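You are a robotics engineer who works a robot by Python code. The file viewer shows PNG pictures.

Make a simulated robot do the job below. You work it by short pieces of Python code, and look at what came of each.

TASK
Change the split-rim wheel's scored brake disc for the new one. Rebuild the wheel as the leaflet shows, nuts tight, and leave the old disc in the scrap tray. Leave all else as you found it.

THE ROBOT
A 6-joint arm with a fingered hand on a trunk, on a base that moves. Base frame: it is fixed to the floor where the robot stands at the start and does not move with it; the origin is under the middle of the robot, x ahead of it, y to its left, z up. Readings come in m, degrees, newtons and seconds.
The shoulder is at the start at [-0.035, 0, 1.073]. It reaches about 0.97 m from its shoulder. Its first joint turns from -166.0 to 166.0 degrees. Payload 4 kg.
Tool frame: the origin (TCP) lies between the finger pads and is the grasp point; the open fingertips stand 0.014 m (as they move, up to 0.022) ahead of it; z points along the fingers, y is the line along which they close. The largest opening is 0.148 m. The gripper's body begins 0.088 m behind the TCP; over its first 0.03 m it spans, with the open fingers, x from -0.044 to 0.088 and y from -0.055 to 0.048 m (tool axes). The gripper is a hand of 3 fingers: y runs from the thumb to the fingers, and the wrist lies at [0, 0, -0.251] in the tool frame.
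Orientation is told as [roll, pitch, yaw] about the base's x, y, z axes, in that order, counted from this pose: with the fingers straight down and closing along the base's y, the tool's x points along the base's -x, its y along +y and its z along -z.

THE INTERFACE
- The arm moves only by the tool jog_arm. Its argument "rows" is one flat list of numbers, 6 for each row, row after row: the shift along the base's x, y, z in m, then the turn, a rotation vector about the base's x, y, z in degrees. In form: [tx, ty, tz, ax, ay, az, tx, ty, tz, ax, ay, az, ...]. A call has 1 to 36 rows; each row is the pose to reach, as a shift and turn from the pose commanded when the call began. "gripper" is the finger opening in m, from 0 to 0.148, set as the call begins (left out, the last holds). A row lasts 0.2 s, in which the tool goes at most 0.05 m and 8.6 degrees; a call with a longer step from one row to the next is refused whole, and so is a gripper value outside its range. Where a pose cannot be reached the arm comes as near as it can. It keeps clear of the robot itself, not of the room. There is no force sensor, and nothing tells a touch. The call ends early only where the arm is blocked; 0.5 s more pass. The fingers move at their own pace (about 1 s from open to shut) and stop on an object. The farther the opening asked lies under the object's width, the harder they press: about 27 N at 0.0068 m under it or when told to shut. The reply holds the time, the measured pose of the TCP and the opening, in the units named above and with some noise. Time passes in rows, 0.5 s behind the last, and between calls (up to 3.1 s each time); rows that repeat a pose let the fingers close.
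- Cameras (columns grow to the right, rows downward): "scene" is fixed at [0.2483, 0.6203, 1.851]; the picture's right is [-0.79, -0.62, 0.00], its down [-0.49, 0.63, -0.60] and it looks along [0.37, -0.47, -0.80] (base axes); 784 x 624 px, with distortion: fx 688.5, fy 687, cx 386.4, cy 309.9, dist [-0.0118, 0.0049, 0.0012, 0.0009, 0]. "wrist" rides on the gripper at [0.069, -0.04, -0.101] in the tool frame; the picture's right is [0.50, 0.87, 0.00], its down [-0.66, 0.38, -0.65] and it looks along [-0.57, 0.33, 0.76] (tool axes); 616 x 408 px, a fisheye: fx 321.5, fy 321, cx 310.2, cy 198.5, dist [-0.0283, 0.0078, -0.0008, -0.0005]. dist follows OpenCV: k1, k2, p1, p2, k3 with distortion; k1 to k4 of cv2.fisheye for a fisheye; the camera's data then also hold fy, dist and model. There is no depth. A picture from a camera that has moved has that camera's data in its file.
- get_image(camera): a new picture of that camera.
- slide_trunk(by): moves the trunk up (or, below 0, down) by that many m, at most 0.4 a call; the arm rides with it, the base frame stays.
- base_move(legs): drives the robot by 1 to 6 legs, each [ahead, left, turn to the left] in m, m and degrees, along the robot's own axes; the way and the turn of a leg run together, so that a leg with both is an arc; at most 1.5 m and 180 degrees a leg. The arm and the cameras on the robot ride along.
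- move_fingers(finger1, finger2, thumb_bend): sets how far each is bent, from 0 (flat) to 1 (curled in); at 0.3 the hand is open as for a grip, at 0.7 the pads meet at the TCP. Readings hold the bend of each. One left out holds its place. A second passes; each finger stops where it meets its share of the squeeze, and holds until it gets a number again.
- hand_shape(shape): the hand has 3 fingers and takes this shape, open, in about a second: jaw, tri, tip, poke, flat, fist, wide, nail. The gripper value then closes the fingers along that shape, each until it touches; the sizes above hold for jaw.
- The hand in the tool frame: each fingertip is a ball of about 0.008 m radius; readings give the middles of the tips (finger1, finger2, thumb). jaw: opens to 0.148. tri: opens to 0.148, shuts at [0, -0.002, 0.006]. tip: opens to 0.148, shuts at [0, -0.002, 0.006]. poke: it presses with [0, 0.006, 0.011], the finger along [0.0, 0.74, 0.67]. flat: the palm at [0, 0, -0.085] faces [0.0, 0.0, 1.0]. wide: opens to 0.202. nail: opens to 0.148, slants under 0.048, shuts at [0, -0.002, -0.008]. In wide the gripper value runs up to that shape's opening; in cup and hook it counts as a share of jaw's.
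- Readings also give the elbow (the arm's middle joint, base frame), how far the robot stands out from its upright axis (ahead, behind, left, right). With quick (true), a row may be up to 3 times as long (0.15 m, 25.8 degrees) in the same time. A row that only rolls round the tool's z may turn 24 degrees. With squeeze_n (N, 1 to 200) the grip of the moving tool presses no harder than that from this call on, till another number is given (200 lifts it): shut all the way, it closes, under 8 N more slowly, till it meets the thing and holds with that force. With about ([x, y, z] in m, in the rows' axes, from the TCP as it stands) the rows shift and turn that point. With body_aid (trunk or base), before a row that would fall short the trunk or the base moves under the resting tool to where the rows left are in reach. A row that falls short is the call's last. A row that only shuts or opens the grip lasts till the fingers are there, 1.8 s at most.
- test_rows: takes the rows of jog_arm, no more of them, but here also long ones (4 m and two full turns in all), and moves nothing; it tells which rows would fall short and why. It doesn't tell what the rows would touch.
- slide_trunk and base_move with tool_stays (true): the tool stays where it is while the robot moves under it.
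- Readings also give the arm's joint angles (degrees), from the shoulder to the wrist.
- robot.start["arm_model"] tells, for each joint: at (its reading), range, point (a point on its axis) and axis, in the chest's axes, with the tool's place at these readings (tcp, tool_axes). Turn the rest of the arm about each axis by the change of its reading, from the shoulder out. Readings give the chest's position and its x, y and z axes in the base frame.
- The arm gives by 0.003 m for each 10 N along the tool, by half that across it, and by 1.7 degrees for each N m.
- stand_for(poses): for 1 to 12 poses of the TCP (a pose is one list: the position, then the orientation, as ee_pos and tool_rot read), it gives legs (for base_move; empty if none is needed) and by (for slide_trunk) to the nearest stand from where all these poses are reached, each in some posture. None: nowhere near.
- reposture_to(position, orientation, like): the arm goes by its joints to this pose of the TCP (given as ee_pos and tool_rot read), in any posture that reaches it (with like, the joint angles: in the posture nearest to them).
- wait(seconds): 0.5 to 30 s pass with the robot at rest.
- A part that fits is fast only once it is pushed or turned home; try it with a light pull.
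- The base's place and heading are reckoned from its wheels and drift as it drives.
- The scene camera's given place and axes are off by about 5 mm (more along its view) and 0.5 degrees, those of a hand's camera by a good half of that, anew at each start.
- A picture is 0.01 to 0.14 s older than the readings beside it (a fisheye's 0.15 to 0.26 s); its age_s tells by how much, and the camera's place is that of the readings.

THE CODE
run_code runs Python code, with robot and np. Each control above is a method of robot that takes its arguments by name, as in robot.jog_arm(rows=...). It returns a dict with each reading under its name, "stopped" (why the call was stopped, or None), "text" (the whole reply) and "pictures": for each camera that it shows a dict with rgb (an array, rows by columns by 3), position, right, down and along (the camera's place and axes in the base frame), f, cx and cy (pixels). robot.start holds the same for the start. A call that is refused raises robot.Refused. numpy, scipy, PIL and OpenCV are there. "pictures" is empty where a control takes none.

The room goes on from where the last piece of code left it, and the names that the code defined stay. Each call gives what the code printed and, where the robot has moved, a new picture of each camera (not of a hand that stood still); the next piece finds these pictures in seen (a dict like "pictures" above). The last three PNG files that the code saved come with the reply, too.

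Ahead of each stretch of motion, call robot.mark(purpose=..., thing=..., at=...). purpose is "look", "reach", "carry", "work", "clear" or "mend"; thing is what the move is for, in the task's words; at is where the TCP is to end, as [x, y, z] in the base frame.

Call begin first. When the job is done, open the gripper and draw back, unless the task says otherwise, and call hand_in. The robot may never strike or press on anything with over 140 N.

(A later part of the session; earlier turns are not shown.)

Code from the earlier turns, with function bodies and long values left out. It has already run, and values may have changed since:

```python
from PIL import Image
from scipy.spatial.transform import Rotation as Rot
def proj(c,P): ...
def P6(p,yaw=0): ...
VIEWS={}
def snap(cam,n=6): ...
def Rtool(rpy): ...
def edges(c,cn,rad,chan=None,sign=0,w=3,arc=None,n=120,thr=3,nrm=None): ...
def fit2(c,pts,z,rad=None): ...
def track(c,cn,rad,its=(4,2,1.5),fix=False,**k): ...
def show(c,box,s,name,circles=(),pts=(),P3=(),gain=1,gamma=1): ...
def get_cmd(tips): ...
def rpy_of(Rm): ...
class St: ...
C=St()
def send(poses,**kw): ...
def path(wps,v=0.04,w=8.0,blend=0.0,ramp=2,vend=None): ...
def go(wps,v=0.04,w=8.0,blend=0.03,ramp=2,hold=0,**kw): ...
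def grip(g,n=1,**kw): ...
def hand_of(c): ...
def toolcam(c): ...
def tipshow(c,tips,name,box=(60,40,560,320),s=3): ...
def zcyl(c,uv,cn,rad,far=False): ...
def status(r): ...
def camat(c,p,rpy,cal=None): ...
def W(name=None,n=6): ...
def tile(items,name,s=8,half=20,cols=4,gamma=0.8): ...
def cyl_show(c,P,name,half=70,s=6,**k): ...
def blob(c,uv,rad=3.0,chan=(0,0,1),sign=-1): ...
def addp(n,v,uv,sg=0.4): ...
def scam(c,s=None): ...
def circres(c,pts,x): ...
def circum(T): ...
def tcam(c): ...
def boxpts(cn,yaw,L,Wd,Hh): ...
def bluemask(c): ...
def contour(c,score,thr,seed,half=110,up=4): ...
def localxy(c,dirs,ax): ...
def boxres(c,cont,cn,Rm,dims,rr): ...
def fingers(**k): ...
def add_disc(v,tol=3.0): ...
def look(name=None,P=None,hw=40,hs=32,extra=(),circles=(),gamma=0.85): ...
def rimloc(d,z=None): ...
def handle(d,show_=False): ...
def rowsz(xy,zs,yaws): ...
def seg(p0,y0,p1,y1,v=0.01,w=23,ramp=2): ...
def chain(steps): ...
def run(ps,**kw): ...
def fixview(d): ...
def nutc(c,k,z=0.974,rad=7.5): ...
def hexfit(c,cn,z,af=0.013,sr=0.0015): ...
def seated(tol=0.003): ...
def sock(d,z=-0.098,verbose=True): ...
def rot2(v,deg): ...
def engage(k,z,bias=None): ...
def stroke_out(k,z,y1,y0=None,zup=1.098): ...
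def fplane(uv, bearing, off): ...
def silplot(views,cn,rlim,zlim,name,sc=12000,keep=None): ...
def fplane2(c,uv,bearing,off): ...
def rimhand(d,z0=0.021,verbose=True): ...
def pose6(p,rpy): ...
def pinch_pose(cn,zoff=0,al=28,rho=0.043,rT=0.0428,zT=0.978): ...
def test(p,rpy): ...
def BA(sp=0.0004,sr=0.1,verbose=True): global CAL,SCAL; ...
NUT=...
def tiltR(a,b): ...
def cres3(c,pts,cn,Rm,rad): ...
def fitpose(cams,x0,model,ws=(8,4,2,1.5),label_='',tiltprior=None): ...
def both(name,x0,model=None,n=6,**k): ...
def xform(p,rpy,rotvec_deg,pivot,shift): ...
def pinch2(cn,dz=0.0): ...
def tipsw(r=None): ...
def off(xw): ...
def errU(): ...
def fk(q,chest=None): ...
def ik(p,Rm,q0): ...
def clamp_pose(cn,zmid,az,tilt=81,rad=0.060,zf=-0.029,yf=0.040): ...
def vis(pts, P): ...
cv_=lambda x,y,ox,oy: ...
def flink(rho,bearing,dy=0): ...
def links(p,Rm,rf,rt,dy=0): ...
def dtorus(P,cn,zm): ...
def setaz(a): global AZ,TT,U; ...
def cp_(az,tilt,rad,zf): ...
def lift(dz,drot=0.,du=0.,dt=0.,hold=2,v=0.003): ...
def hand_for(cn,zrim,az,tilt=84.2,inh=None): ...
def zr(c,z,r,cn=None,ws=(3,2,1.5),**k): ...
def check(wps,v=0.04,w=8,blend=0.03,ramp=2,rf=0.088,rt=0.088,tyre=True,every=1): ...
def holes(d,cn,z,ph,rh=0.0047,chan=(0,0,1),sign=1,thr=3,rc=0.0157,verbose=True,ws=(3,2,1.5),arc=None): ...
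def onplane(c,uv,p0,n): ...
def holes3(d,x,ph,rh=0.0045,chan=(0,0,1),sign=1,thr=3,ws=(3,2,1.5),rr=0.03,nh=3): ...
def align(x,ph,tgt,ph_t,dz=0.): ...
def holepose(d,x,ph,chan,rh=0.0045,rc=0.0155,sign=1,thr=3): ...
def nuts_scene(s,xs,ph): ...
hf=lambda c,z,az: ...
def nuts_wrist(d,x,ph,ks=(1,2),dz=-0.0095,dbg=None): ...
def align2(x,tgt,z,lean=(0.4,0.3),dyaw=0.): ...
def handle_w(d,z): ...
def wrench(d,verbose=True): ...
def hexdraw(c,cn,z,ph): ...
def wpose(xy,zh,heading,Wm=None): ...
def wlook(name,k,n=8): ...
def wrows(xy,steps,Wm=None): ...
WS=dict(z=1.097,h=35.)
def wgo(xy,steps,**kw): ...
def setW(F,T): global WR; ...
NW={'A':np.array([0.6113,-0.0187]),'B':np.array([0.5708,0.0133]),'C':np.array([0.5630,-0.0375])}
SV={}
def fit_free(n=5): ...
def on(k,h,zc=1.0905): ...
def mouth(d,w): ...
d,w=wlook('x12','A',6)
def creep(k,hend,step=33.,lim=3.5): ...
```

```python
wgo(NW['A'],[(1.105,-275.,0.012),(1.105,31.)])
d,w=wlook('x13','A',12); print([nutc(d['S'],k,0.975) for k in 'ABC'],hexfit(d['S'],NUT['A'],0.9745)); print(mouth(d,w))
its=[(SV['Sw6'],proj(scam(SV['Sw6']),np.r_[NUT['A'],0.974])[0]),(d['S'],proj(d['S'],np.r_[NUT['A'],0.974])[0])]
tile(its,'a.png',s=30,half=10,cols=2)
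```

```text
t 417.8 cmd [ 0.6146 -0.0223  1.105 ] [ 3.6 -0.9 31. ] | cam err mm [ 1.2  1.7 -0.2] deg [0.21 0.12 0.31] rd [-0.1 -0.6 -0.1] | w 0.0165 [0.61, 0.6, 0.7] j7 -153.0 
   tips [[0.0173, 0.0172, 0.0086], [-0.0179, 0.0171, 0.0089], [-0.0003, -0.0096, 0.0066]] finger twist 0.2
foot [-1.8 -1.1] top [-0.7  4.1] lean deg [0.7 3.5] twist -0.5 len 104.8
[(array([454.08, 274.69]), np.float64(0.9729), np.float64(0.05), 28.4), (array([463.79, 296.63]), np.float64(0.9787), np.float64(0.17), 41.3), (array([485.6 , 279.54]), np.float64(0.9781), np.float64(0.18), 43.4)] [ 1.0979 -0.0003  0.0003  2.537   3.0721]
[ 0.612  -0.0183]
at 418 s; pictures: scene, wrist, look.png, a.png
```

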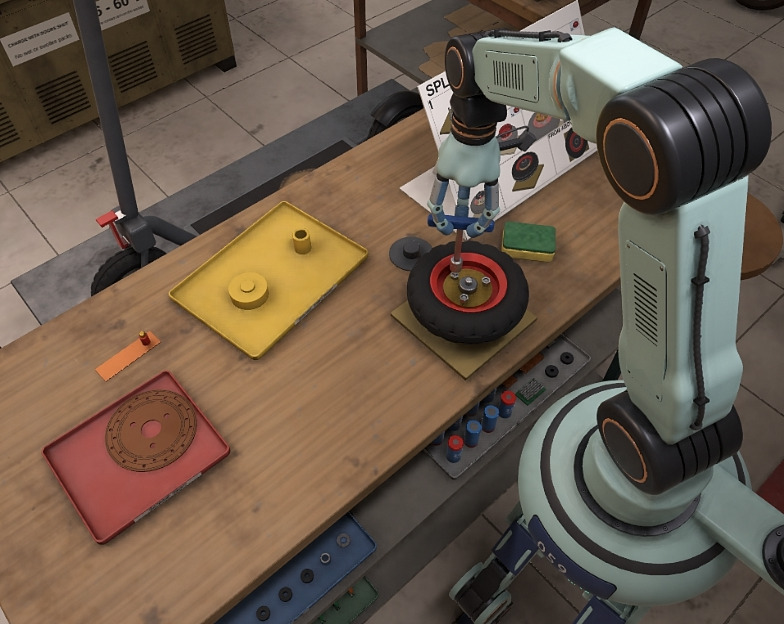

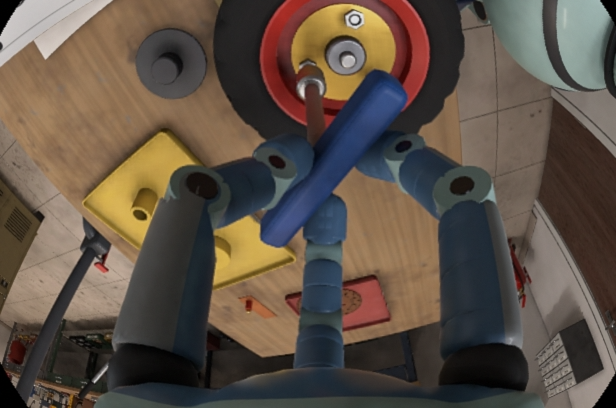

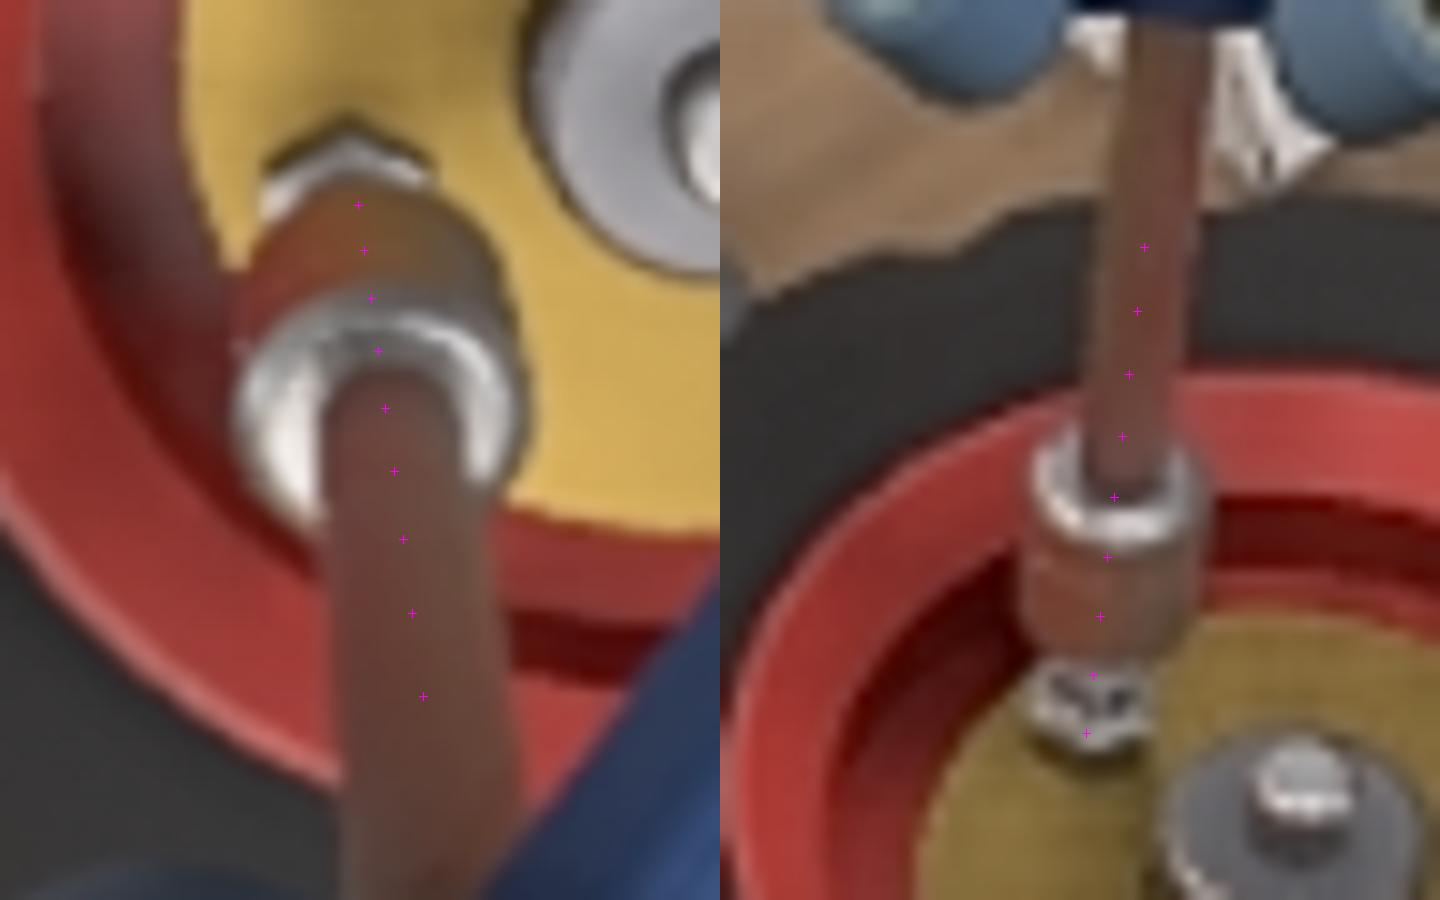

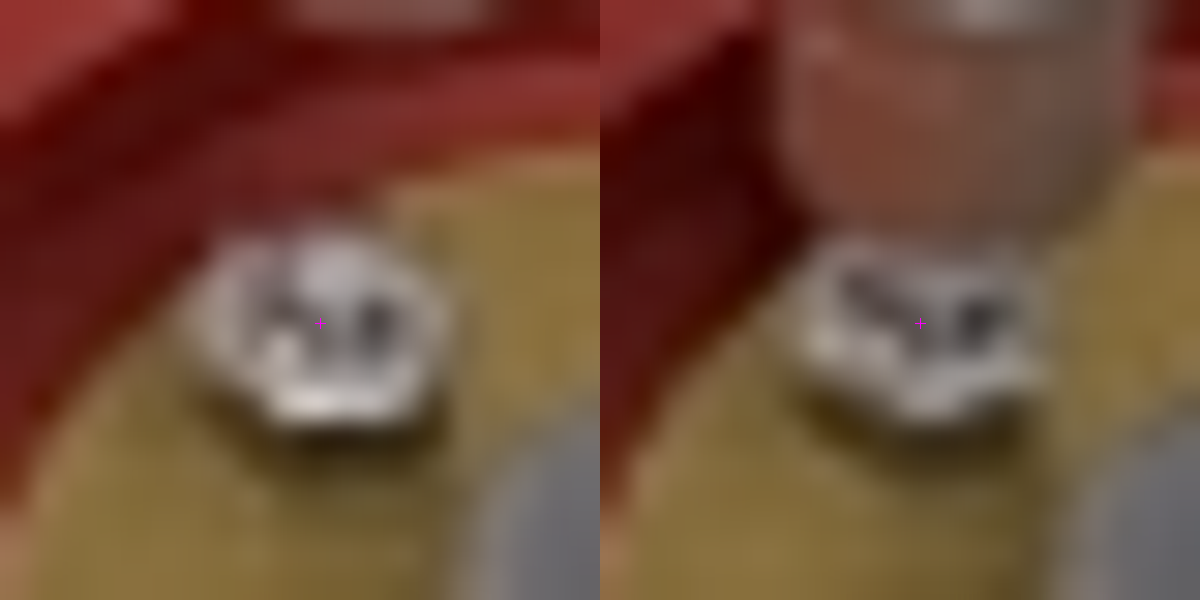

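```python
setW(w['F'],w['T']); on('A',32.,1.0870)
wgo(NW['A'],[(1.0815,26.,0.005,8)])
hit=creep('A',-275.,30.); print(hit,WS)
d,w=wlook('x14','A',6)
```

```text
t 419.1 cmd [ 0.615  -0.022   1.0825] [ 3.5 -0.7 32. ] | cam err mm [ 1.5  1.1 -0.2] deg [ 0.31 -0.14 -0.08] rd [-0.1 -0.  -0.4] | w 0.0165 [0.61, 0.6, 0.7] j7 -154.1 
   tips [[0.0173, 0.0172, 0.0086], [-0.0179, 0.0171, 0.0089], [-0.0003, -0.0096, 0.0066]] finger twist 0.2
   high by -0.3 mm
t 419.7 cmd [ 0.6146 -0.0223  1.0815] [ 3.5 -0.7 26. ] | cam err mm [1.  1.3 0.7] deg [ 0.11 -0.26  0.28] rd [-0.7 -0.4  0.2] | w 0.0168 [0.61, 0.6, 0.7] j7 -148.8 
   tips [[0.0173, 0.0172, 0.0086], [-0.0179, 0.0171, 0.0089], [-0.0003, -0.0096, 0.0066]] finger twist 0.2
t 420.5 cmd [ 0.6123 -0.023   1.0815] [ 3.5 -0.7 -4. ] | cam err mm [ 1.3 -0.1  0.1] deg [ 0.14 -0.25  0.16] rd [-0.  -1.4 -0.1] | w 0.0168 [0.61, 0.6, 0.7] j7 -120.2 
   tips [[0.0173, 0.0172, 0.0086], [-0.0179, 0.0171, 0.0089], [-0.0003, -0.0096, 0.0066]] finger twist 0.2
foot [-1.1 -1.4] top [-0.5  4.2] lean deg [0.4 3.8] twist -0.2 len 105.8
t 421.3 cmd [ 0.61   -0.0226  1.0815] [  3.5  -0.7 -34. ] | cam err mm [0.7 0.6 0.5] deg [ 0.17 -0.31  0.16] rd [-0.8  0.2  0.2] | w 0.0168 [0.61, 0.6, 0.7] j7 -90.3 
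   tips [[0.0173, 0.0172, 0.0086], [-0.0179, 0.0171, 0.0089], [-0.0003, -0.0096, 0.0066]] finger twist 0.2
foot [-1.  -1.4] top [-0.7  3.9] lean deg [0.2 3.6] twist -0.1 len 106.2
t 422.2 cmd [ 0.6081 -0.021   1.0815] [  3.5  -0.7 -64. ] | cam err mm [ 0.9 -0.5 -0. ] deg [ 0.36 -0.11 -0.03] rd [-1.1  0.1  1.1] | w 0.0168 [0.61, 0.6, 0.7] j7 -59.2 
   tips [[0.0173, 0.0172, 0.0086], [-0.0179, 0.0171, 0.0089], [-0.0003, -0.0096, 0.0066]] finger twist 0.2
foot [-2.3 -1.7] top [0.2 3.9] lean deg [1.7 3.8] twist 0.6 len 106.3
t 422.9 cmd [ 0.6074 -0.0187  1.0815] [  3.5  -0.7 -94. ] | cam err mm [ 0.6 -0.3  0.5] deg [ 0.27 -0.23 -0.  ] rd [-1.5  0.2  0.5] | w 0.0168 [0.61, 0.6, 0.7] j7 -26.7 
   tips [[0.0173, 0.0172, 0.0086], [-0.0179, 0.0171, 0.0089], [-0.0003, -0.0096, 0.0066]] finger twist 0.2
foot [-2.7 -0.8] top [0.6 3.8] lean deg [2.2 3.1] twist 0.7 len 106.8
t 423.9 cmd [ 0.6078 -0.0164  1.0815] [   3.5   -0.7 -124. ] | cam err mm [-0.  -0.8  0.3] deg [ 0.07 -0.07  0.28] rd [-0.4  0.5 -0.3] | w 0.0167 [0.61, 0.6, 0.7] j7 5.9 
   tips [[0.0173, 0.0172, 0.0086], [-0.0179, 0.0171, 0.0089], [-0.0003, -0.0096, 0.0066]] finger twist 0.2
foot [-1.7 -1.9] top [0.4 4. ] lean deg [1.4 4. ] twist 0.9 len 106.0
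t 424.8 cmd [ 0.6094 -0.0145  1.0815] [   3.5   -0.7 -154. ] | cam err mm [-0.2 -0.7  0.4] deg [ 0.21 -0.05  0.43] rd [0.1 0.6 0.6] | w 0.016 [0.61, 0.6, 0.7] j7 38.4 
   tips [[0.0174, 0.0158, 0.0088], [-0.0165, 0.0178, 0.0087], [-0.0003, -0.0096, 0.0066]] finger twist -3.4
foot [-1.8 -0.3] top [0. 4.] lean deg [1.2 2.9] twist 1.8 len 106.0
t 425.6 cmd [ 0.6117 -0.0138  1.0815] [   3.5   -0.7 -184. ] | cam err mm [ 0.8  0.1 -0. ] deg [0.21 0.04 0.28] rd [-0.3  0.7 -0.1] | w 0.0159 [0.61, 0.6, 0.7] j7 69.8 
   tips [[0.0178, 0.0159, 0.0092], [-0.0161, 0.0183, 0.0093], [-0.0003, -0.0096, 0.0066]] finger twist -4.0
foot [-1.6  0.1] top [-0.   4.1] lean deg [1.1 2.7] twist 4.5 len 106.7
resistance at -184.0
True {'z': 1.0815, 'h': -184.0}
foot [-1.6  0.1] top [0.1 4.1] lean deg [1.2 2.7] twist 4.5 len 106.9
at 426 s; pictures: scene, wrist, look.png
```

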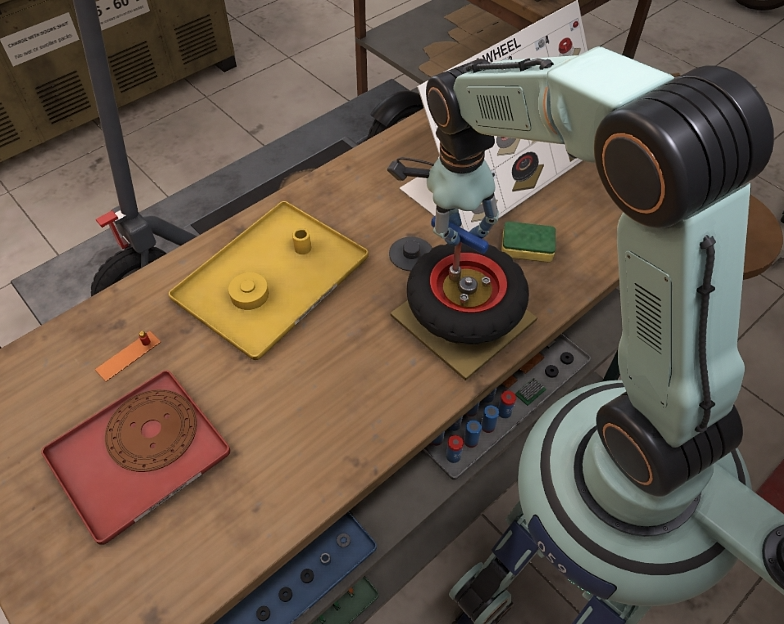

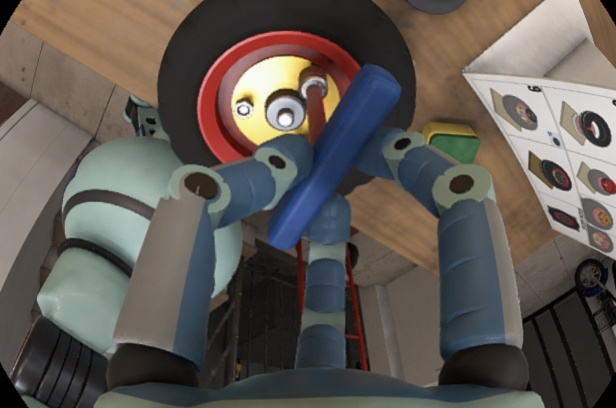

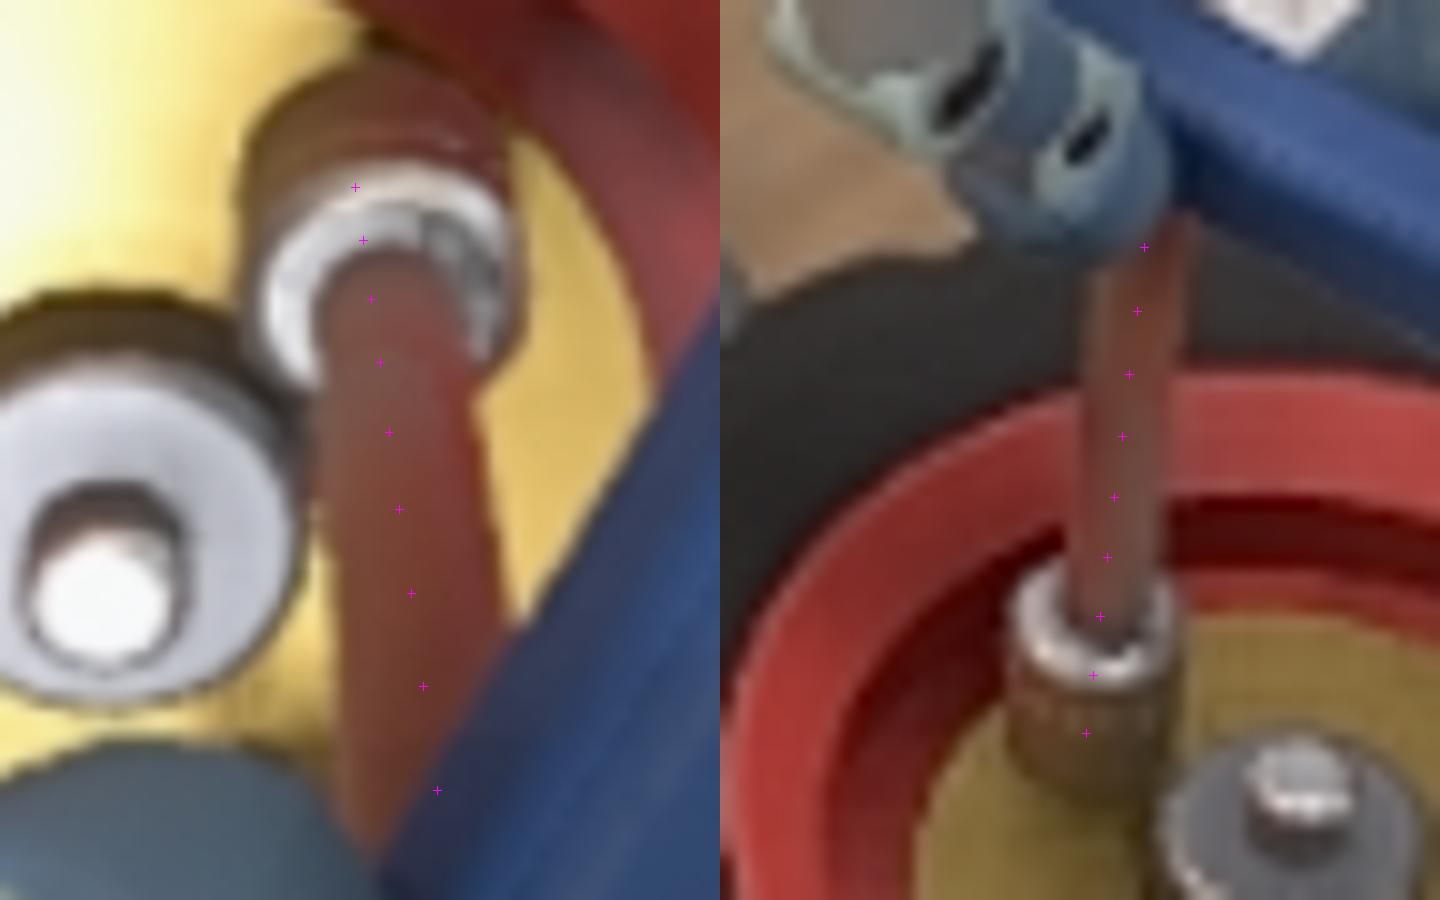

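```python
import inspect
d,w=wlook('a_now','A')
print(C.r['joint angles'],C.r.get('fingertips'))
```

```text
foot [-1.6  0.1] top [-0.1  4.1] lean deg [1.1 2.7] twist 4.5 len 106.7
[103.7, 11.5, 0.0, 113.1, 4.3, 56.8, 69.8] [[0.0178, 0.0159, 0.0092], [-0.0161, 0.0183, 0.0093], [-0.0003, -0.0096, 0.0066]]
at 426 s; pictures: look.png
```

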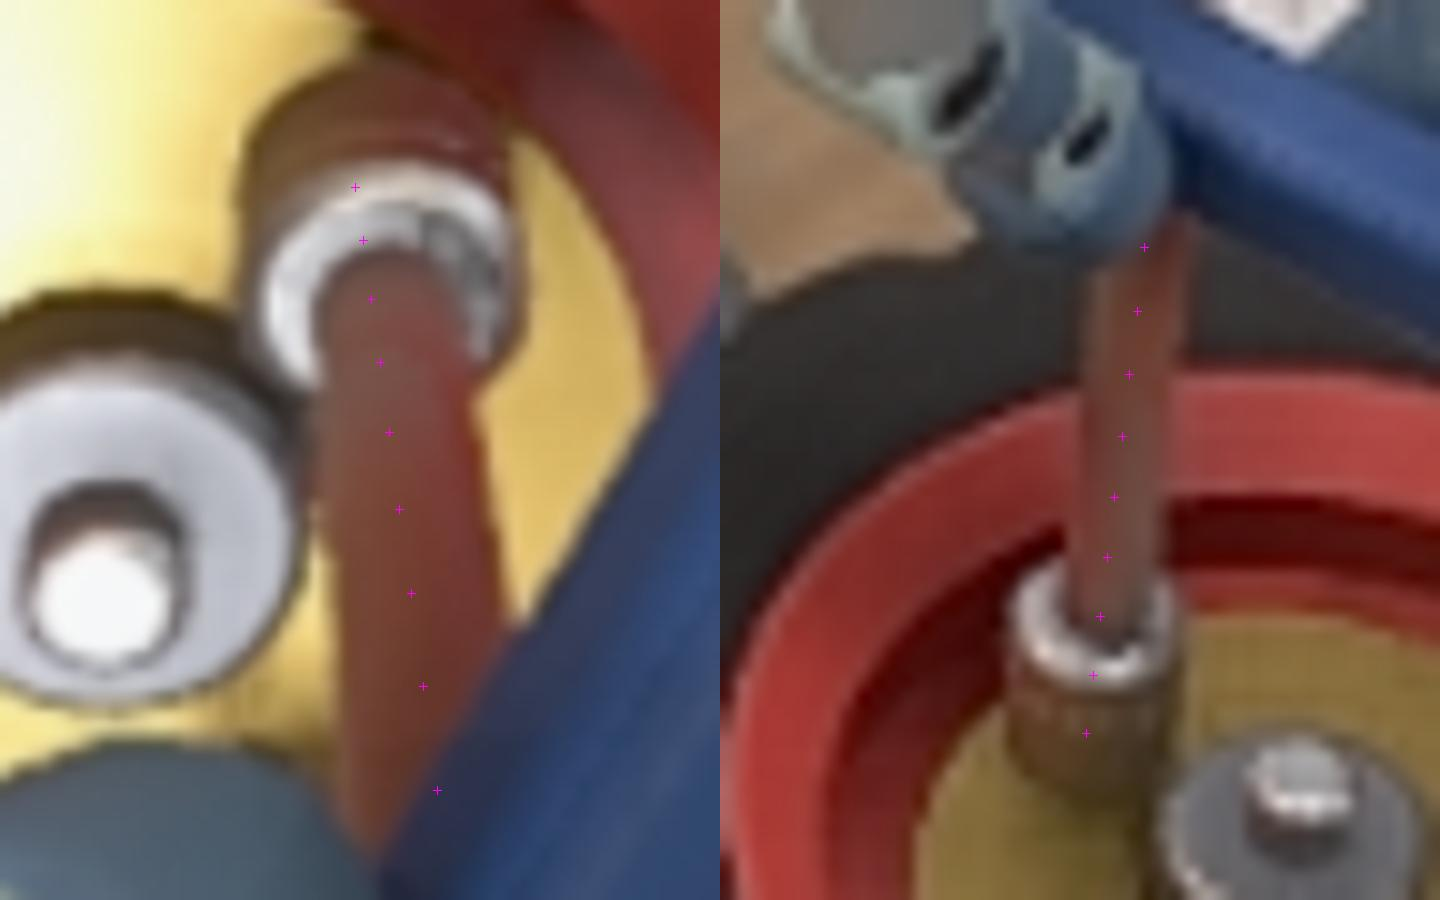

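```python
s=scam(snap('scene',8)); Image.fromarray(s['rgb']).resize((1568,1248),Image.BICUBIC).save('scene_now.png')
import os; print(sorted(f for f in os.listdir('.') if f.endswith('.png')))
print(list(VIEWS.keys())); print(list(SV.keys()))
```

```text
['a.png', 'b.png', 'base.png', 'c.png', 'edge.png', 'leaf.png', 'look.png', 'prof.png', 'red.png', 's.png', 'scene_now.png', 't.png', 'top.png', 'tray.png', 'v2.png', 'v4.png', 'w.png', 'w2.png', 'w3.png', 'wheel.png']
['pre', 'v0', 'v1', 'v2', 'v3', 'v4', 'v4b', 'c1', 'c2', 'c3', 'w1', 'S', 'w2', 'w3', 'w4', 'w5', 'Sw5', 'w6', 'Sw6', 'a1', 'a2', 'a3', 'a4', 'a5', 'a6', 'a7', 'a8', 'a8b', 'a9', 'a10', 'a11', 'b1', 'b3', 'b4', 'b5', 'b6', 'c6', 'h1', 'h2', 'f1', 'f2', 't0', 't1', 't2', 't2b', 't2c', 'p1', 'p2', 'p3', 'p4', 'p5', 'p6', 'p7', 'p8', 'q0', 'q1', 'q2', 'q3', 'q4', 'q4b', 'r0', 'r1', 'r2', 'r3', 'r4', 'r5', 'r6', 'r7', 'k0', 'k1', 'k2', 'k3', 'l0', 'l1', 'l2', 'l3', 'l4', 's2', 's3', 's4', 'd0', 'd2', 'd3', 'd4', 'n0', 'n1', 'n2', 'n3', 'n4', 'n5', 's5', 's6', 's7', 'l5', 'l6', 'l7', 'g0', 'g1', 'g2', 'g3', 'g4', 'g5', 'g6', 'g7', 'g8', 'x0', 'x1', 'x2', 'x3', 'x4', 'x5', 'x6', 'x7', 'x8', 'x9', 'x10', 'x11', 'x12', 'x13', 'x14', 'a_now']
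['S', 'Sw5', 'Sw6', 'a1', 'a2', 'a4', 'a5', 'a7', 'a8', 'a8b', 'a9', 'a10', 'a11', 'b1', 'b3', 'b4', 'b5', 'b6', 'c6', 'h1', 'h2', 'f1', 'f2', 't1', 'p1', 'p2', 'p3', 'p4', 'p5', 'p6', 'p7', 'p8', 'q0', 'q1', 'q2', 'q3', 'q4', 'q4b', 'r0', 'k0', 'k1', 'k2', 'k3', 'l2', 'l3', 's2', 's3', 'd0', 'd2', 'd4', 'n0', 'n3', 's5', 's6', 'l5', 'g0', 'g1', 'g2', 'g3', 'x0', 'x2', 'x3', 'x4', 'x5', 'x6', 'x7', 'x8', 'x9']
at 426 s; pictures: scene_now.png
```

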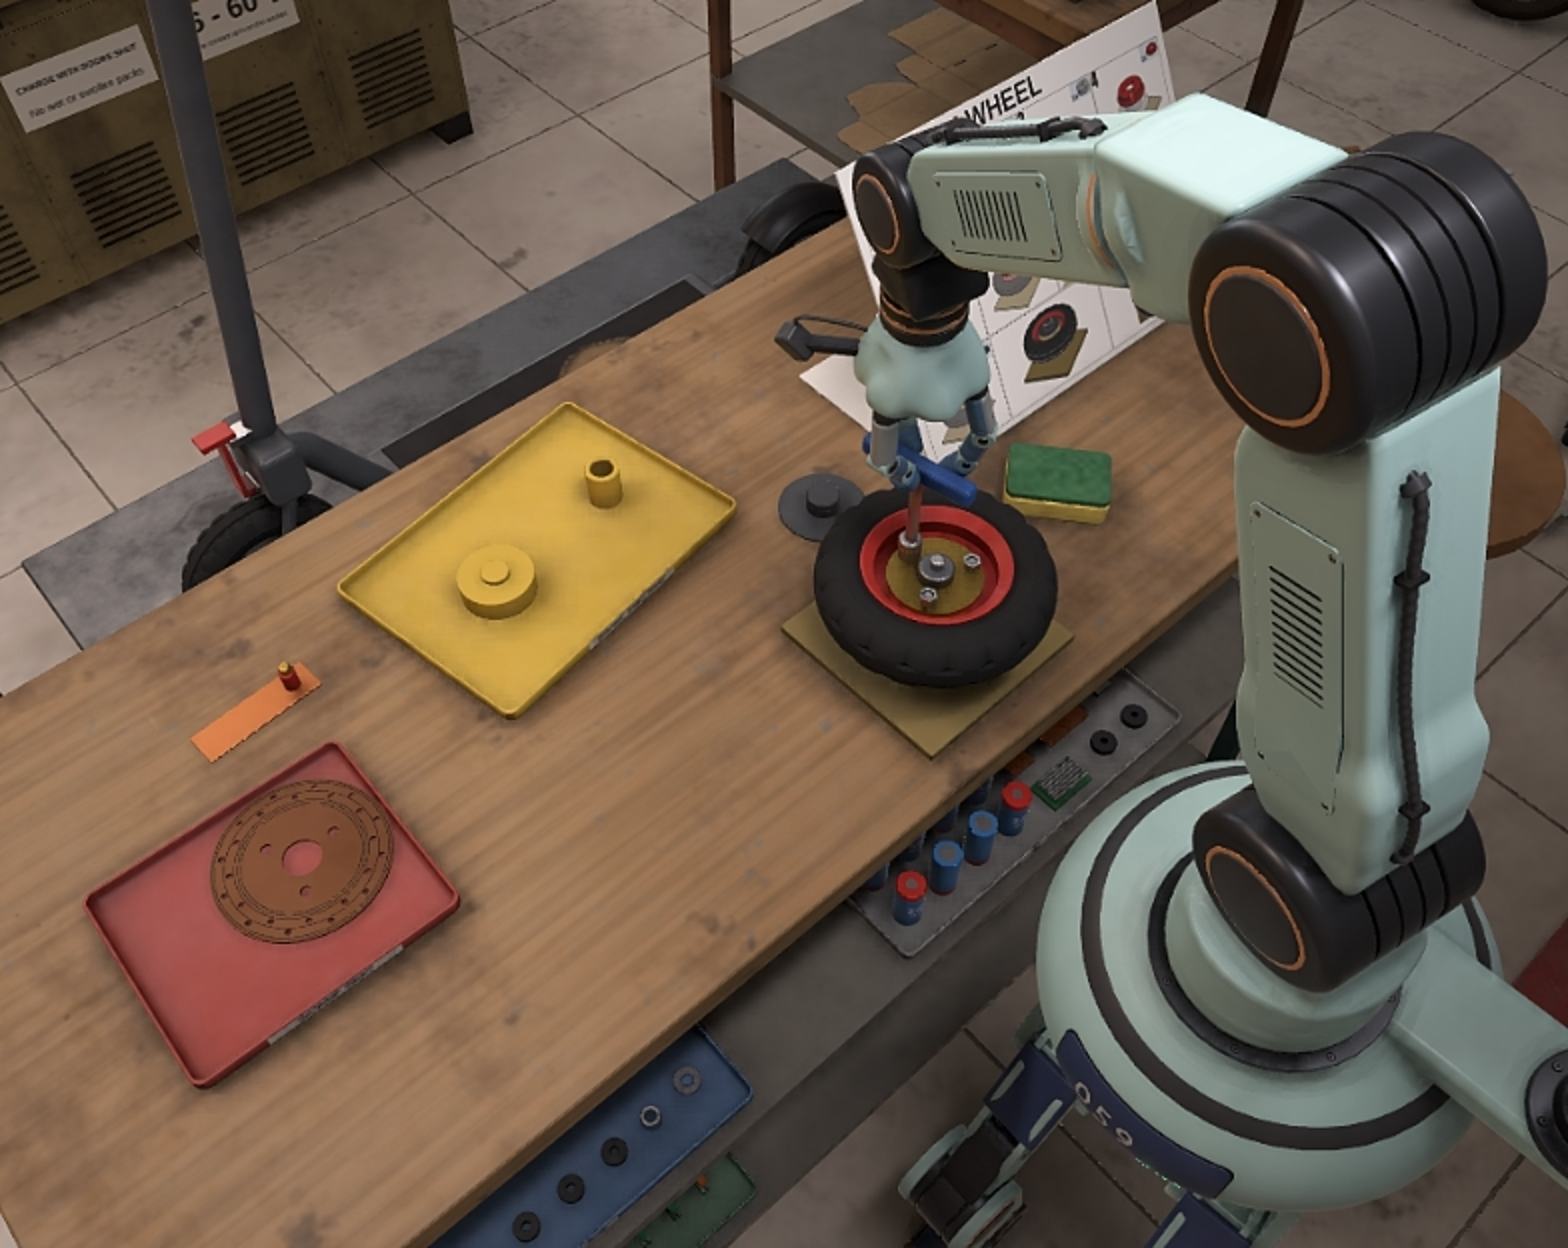

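View leaf.png

```text
The path leaf.png is not an absolute path, it should start with `/`. Maybe you meant /leaf.png?
```

```python
print(os.getcwd()); Image.open('leaf.png').save('leaf2.png')
```

```text
/workdir/runs/start0
at 426 s; pictures: leaf2.png
```

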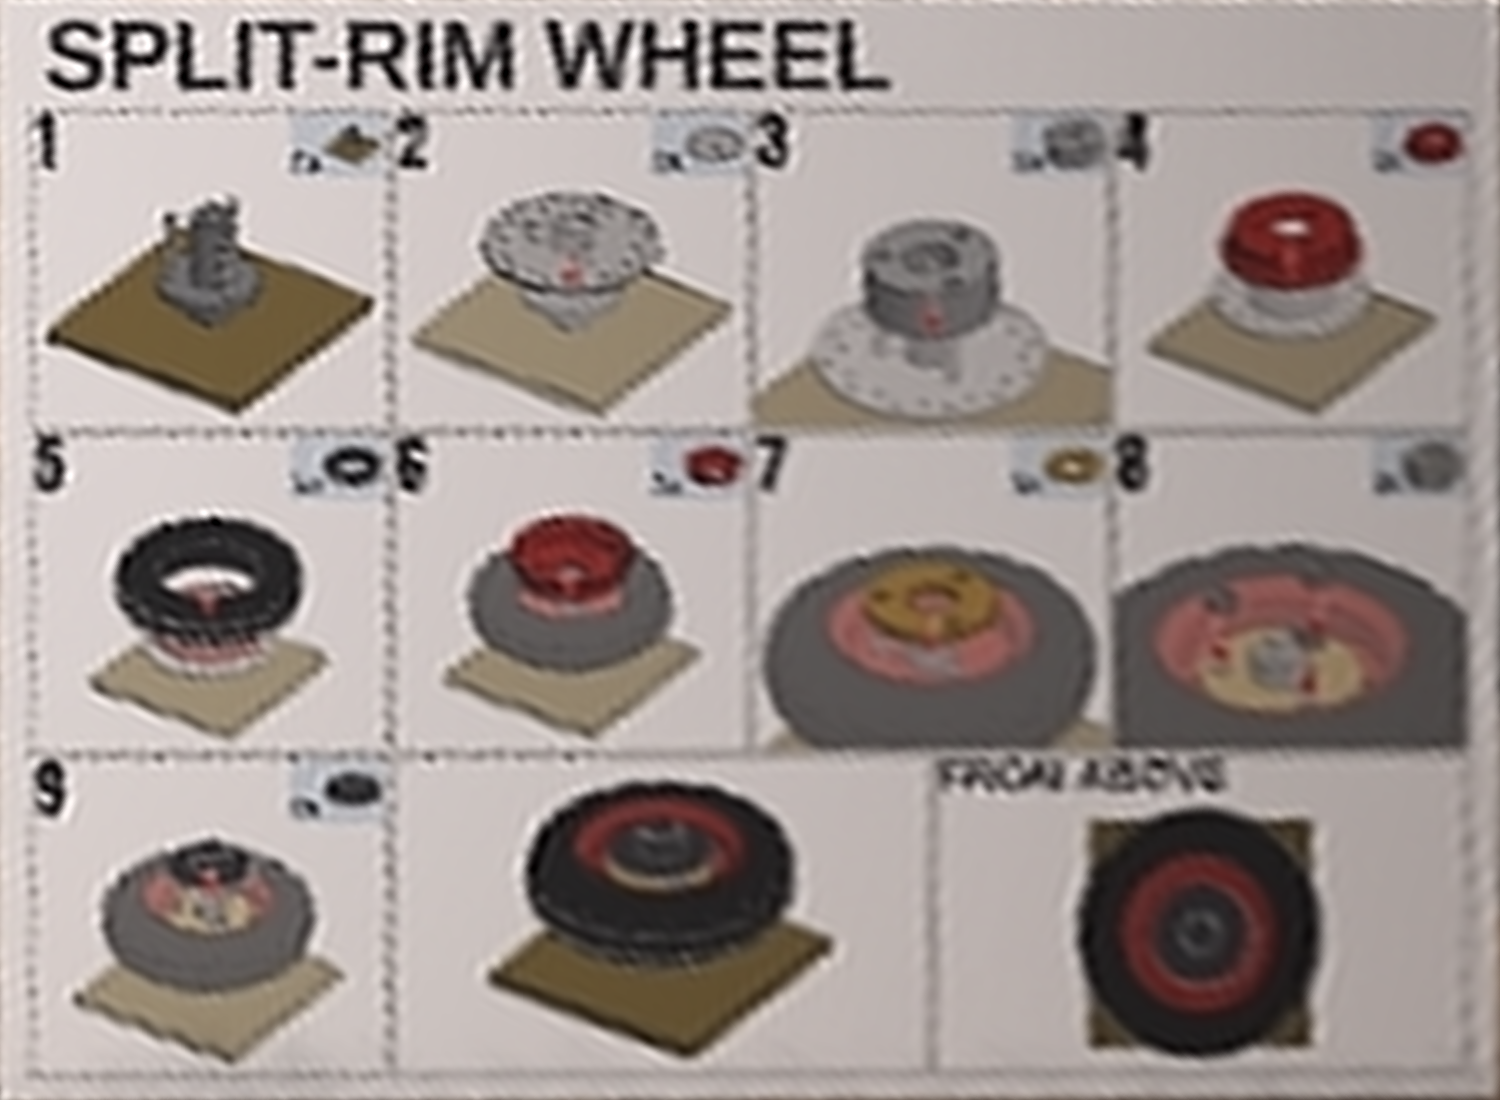

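```python
robot.mark(purpose='work',thing='nut A',at=[0.612,-0.018,1.0815])
tw=wgo(NW['A'],[(1.0815,-204,0.007,10.,0)])
w=wrench(W(n=5))
```

```text
t 426.4 cmd [ 0.6133 -0.0139  1.0815] [   3.5   -0.7 -204. ] | cam err mm [ 0.1 -0.1  1.1] deg [ 0.3  -0.08  0.32] rd [-0.7  0.1  0.8] | w 0.0157 [0.61, 0.61, 0.7] j7 89.7 
   tips [[0.0178, 0.0159, 0.0092], [-0.0157, 0.0191, 0.0087], [-0.0003, -0.0096, 0.0066]] finger twist -5.5
foot [-1.7 -0.1] top [-0.6  4.2] lean deg [0.7 3. ] twist 5.4 len 106.1
at 426 s; pictures: scene, wrist
```

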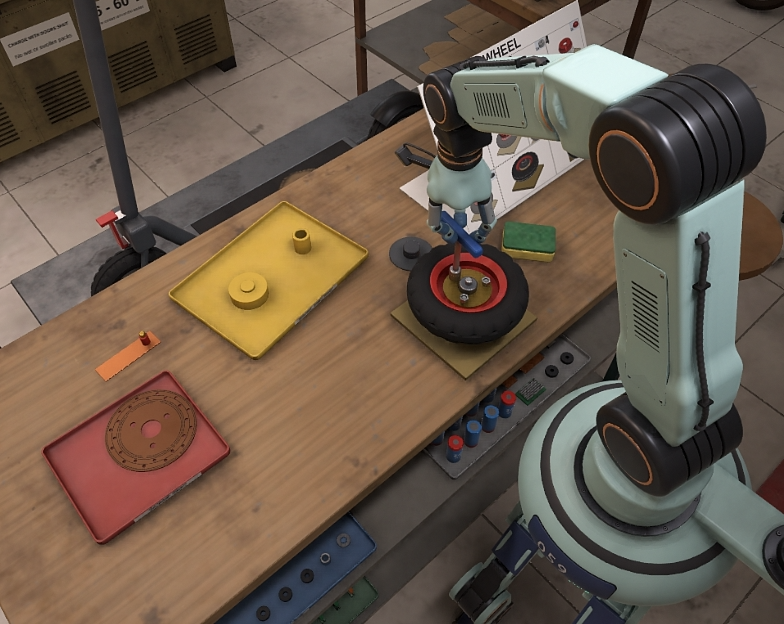

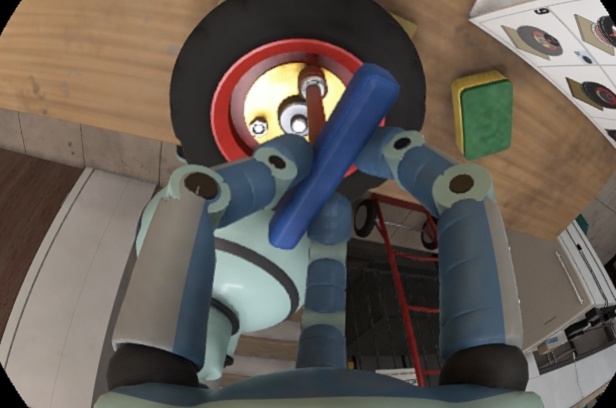

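```python
tw=wgo(NW['A'],[(1.0815,-234,0.007,10.,0)])
w=wrench(W(n=5))
```

```text
t 427.5 cmd [ 0.6153 -0.0152  1.0815] [   3.5   -0.7 -234. ] | cam err mm [-0.9 -0.9 -0.3] deg [0.25 0.14 0.61] rd [-0.1  0.4  0.8] | w 0.0146 [0.61, 0.61, 0.7] j7 118.4 
   tips [[0.0204, 0.0133, 0.0089], [-0.0131, 0.0208, 0.0081], [-0.0003, -0.0096, 0.0066]] finger twist -12.6
foot [-1.9 -0.5] top [-1.6  4.3] lean deg [0.2 3.2] twist 12.9 len 106.4
at 427 s; pictures: scene, wrist
```

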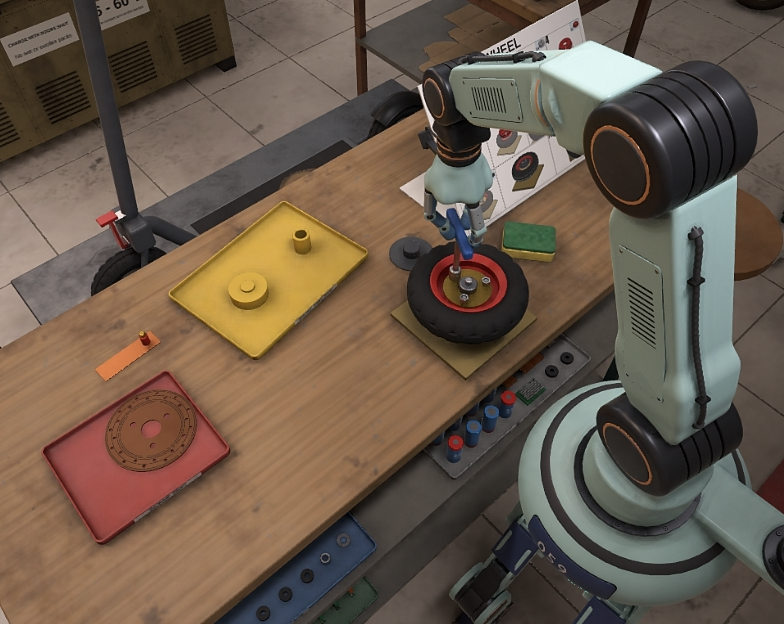

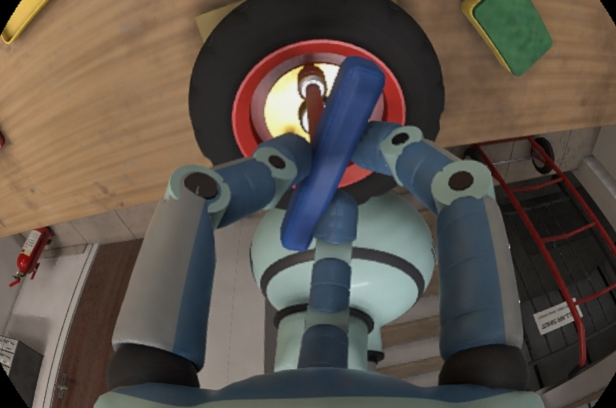

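```python
tw=wgo(NW['A'],[(1.0815,-240,0.007,6.,0)])
w=wrench(W(n=5)); print('handle heading',-240+w['ang'], rpy_of(C.hR))
```

```text
t 428.1 cmd [ 0.6157 -0.0155  1.0815] [   3.5   -0.7 -240. ] | cam err mm [-1.3  0.9  0.4] deg [0.07 0.15 0.03] rd [-0.6 -0.3  0. ] | w 0.0149 [0.61, 0.61, 0.7] j7 124.5 
   tips [[0.0188, 0.0127, 0.0093], [-0.0125, 0.0209, 0.0088], [-0.0003, -0.0096, 0.0066]] finger twist -14.7
foot [-2.4 -0.5] top [-1.9  4.3] lean deg [0.3 3.2] twist 13.5 len 106.3
handle heading -226.45896832715843 [  3.6078  -0.5497 120.032 ]
at 428 s; pictures: scene, wrist
```

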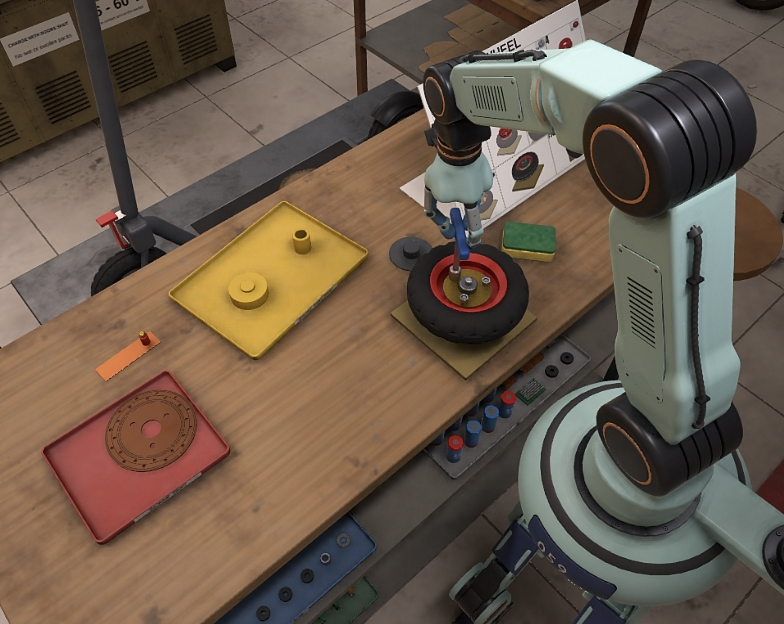

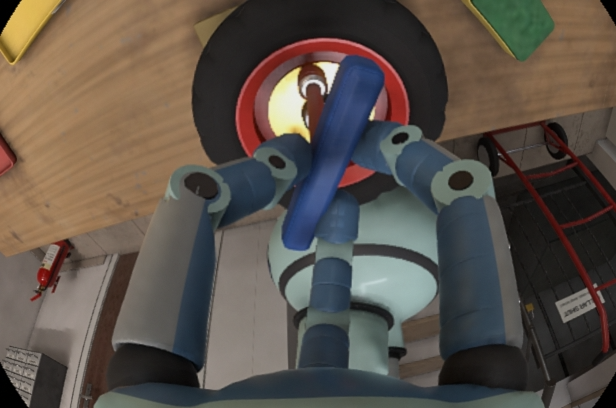

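```python
tw=wgo(NW['A'],[(1.0815,-255,0.007,7.5,0)])
w=wrench(W(n=5)); print('handle heading',-255+w['ang'], rpy_of(C.hR))
s2=scam(snap('scene',8)); 
a=s['rgb'][230:390,380:560].astype(int); b=s2['rgb'][230:390,380:560].astype(int)
Image.fromarray(np.hstack([a,b,np.clip(128+2*(b-a),0,255)]).astype(np.uint8)).resize((180*3*3,160*3),Image.BICUBIC).save('a.png')
```

```text
t 428.8 cmd [ 0.6163 -0.0166  1.0815] [   3.5   -0.7 -255. ] | cam err mm [-0.3  1.   0.4] deg [ 0.1  -0.28  0.17] rd [-0.9  0.4 -0.9] | w 0.0149 [0.61, 0.61, 0.7] j7 138.2 
   tips [[0.019, 0.0137, 0.0091], [-0.0135, 0.0205, 0.0088], [-0.0003, -0.0096, 0.0066]] finger twist -11.8
foot [-2.7 -0.5] top [-1.8  4.2] lean deg [0.7 3.2] twist 13.4 len 106.1
handle heading -241.5999918835704 [  3.6364  -0.9793 105.1733]
at 429 s; pictures: scene, wrist, a.png
```

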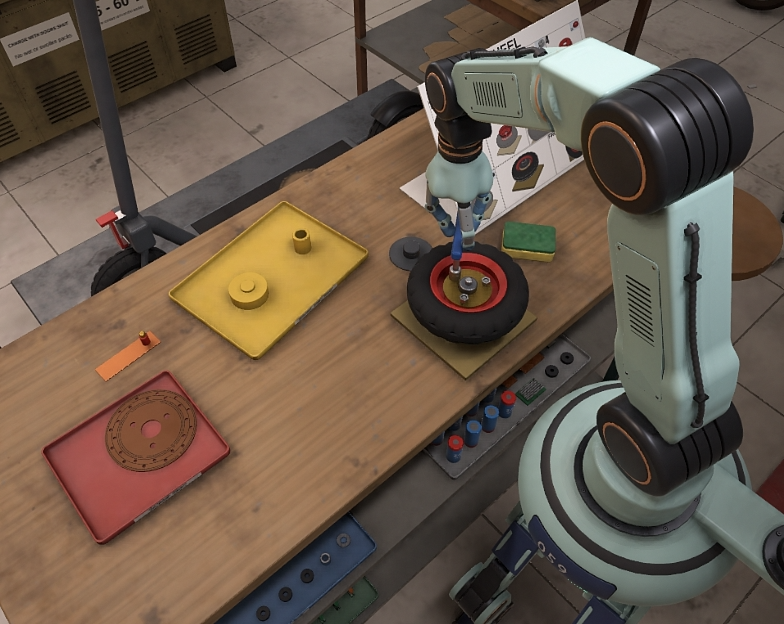

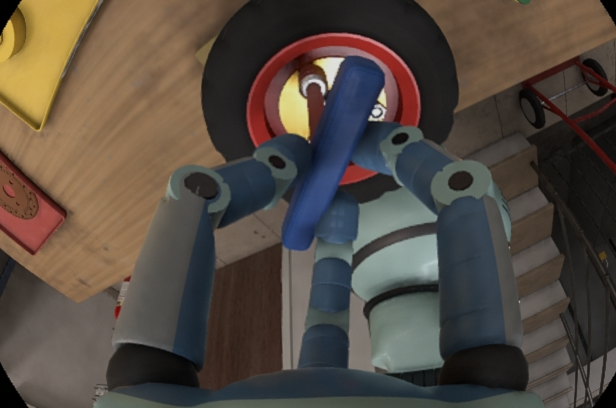

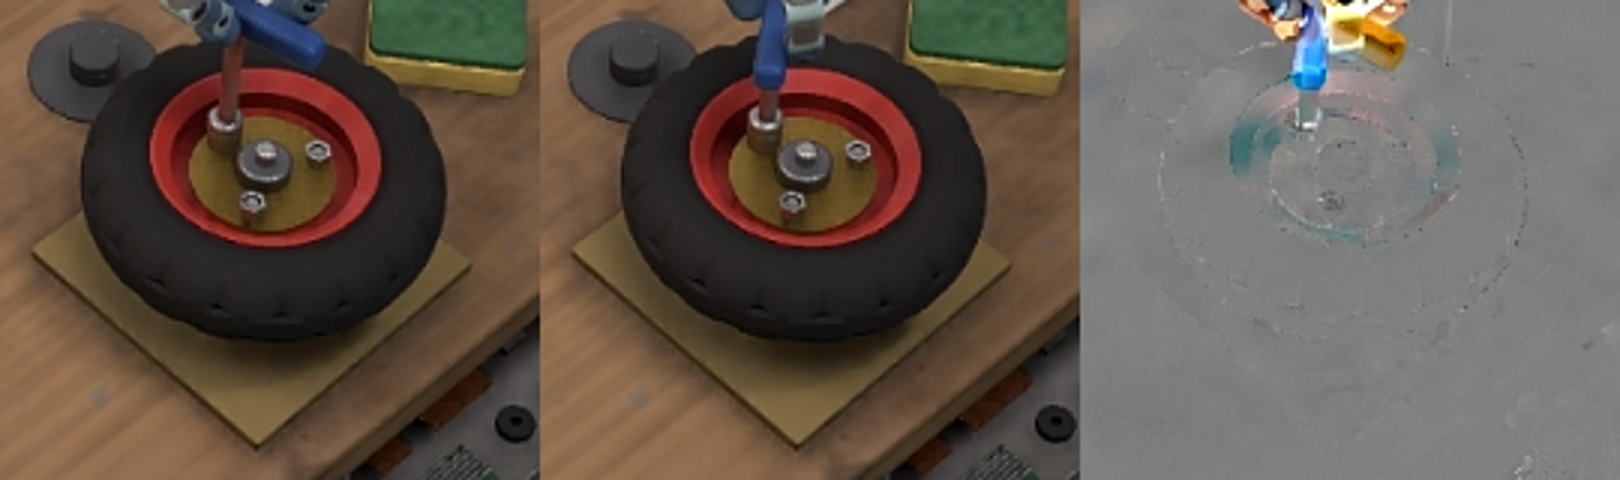

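```python
def give(n=60):
    E=[];P=[]
    for i in range(n):
        c=robot.get_image(camera='wrist')['pictures']['wrist']; hp,hR=hand_of(c)
        E.append(Rot.from_matrix(hR@Rtool(C.rpy).T).as_rotvec(degrees=True)); P.append(hp-C.p)
    E=np.array(E);P=np.array(P)*1e3
    print('rot err',E.mean(0).round(3),'+-',(E.std(0)/n**.5).round(3),'pos',P.mean(0).round(2),'+-',(P.std(0)/n**.5).round(2)); return E.mean(0),P.mean(0)
give(100)
for k in ['a_now','x14','x13','x12','x11','x10','a2','a3','a4']:
    d=VIEWS[k]; raw=d.get('raw',d); hp,hR=hand_of(raw); print(k,d['cmd'][1].round(1),Rot.from_matrix(hR@Rtool(d['cmd'][1]).T).as_rotvec(degrees=True).round(2),((hp-d['cmd'][0])*1e3).round(1))
for l in C.log[-22:]: print(l[1].round(1),((np.array(l[3])-l[1]+180)%360-180).round(2),((np.array(l[2])-l[0])*1e3).round(1))
```

```text
rot err [0.246 0.166 0.175] +- [0. 0. 0.] pos [-0.27  0.96  0.39] +- [0. 0. 0.]
a_now [   3.5   -0.7 -184. ] [-0.21 -0.02  0.28] [ 0.8  0.1 -0. ]
x14 [   3.5   -0.7 -184. ] [-0.21 -0.02  0.28] [ 0.8  0.1 -0. ]
x13 [ 3.6 -0.9 31. ] [0.12 0.21 0.31] [ 1.2  1.7 -0.2]
x12 [   3.6   -0.9 -175. ] [-0.24  0.13  0.27] [-0.5 -0.5  0.6]
x11 [ 3.6 -1.  31. ] [ 0.24 -0.14  0.11] [1.1 1.8 0.8]
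x10 [ 3.6 -0.8 31. ] [0.06 0.01 0.  ] [-0.   1.5  4.4]
a2 [   0.    0. -276.] [0.   0.04 0.03] [1.5 0.2 1.1]
a3 [   0.    0. -236.] [ 0.04 -0.1  -0.09] [-0.1 -0.6  1.7]
a4 [ 0.  0. 34.] [-0.02  0.13  0.67] [0.1 0.9 0.4]
[ 3.6 -0.8 31. ] [-0.02  0.07  0.  ] [-1.4  0.2  3.5]
[ 3.6 -1.  31. ] [ 0.03 -0.22 -0.1 ] [-0.2  0.1 -0.4]
[ 3.6 -1.  31. ] [0.03 0.18 0.4 ] [-0.1 -0.   0.2]
[ 3.6 -0.9 31. ] [0.06 0.23 0.3 ] [ 0.2 -0.6 -1.1]
[   3.6   -0.9 -175. ] [ 0.16 -0.07  0.1 ] [ 0.1 -0.1  0.3]
[   3.6   -0.9 -208.4] [ 0.16 -0.07  0.2 ] [ 0.2 -0.2  0.3]
[   3.6   -0.9 -241.8] [ 0.26 -0.07  0.2 ] [-0.8  0.1  0. ]
[   3.6   -0.9 -275. ] [0.16 0.03 0.1 ] [-0.2 -0.3  0.4]
[ 3.6 -0.9 31. ] [0.26 0.13 0.3 ] [-0.1 -0.6 -0.1]
[ 3.5 -0.7 32. ] [ 0.26 -0.1  -0.1 ] [-0.1 -0.  -0.4]
[ 3.5 -0.7 26. ] [ 0.16 -0.1   0.2 ] [-0.7 -0.4  0.2]
[ 3.5 -0.7 -4. ] [ 0.16 -0.2   0.1 ] [-0.  -1.4 -0.1]
[  3.5  -0.7 -34. ] [ 0.16 -0.4   0.1 ] [-0.8  0.2  0.2]
[  3.5  -0.7 -64. ] [ 0.26 -0.   -0.1 ] [-1.1  0.1  1.1]
[  3.5  -0.7 -94. ] [ 0.26 -0.1   0.1 ] [-1.5  0.2  0.5]
[   3.5   -0.7 -124. ] [ 0.16 -0.1   0.3 ] [-0.4  0.5 -0.3]
[   3.5   -0.7 -154. ] [ 0.26 -0.    0.2 ] [0.1 0.6 0.6]
[   3.5   -0.7 -184. ] [ 0.16 -0.    0.3 ] [-0.3  0.7 -0.1]
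[   3.5   -0.7 -204. ] [0.26 0.1  0.3 ] [-0.7  0.1  0.8]
[   3.5   -0.7 -234. ] [0.06 0.2  0.7 ] [-0.1  0.4  0.8]
[   3.5   -0.7 -240. ] [0.06 0.2  0.  ] [-0.6 -0.3  0. ]
[   3.5   -0.7 -255. ] [-0.04 -0.2   0.2 ] [-0.9  0.4 -0.9]
at 429 s; pictures: none, as the robot has not moved
```

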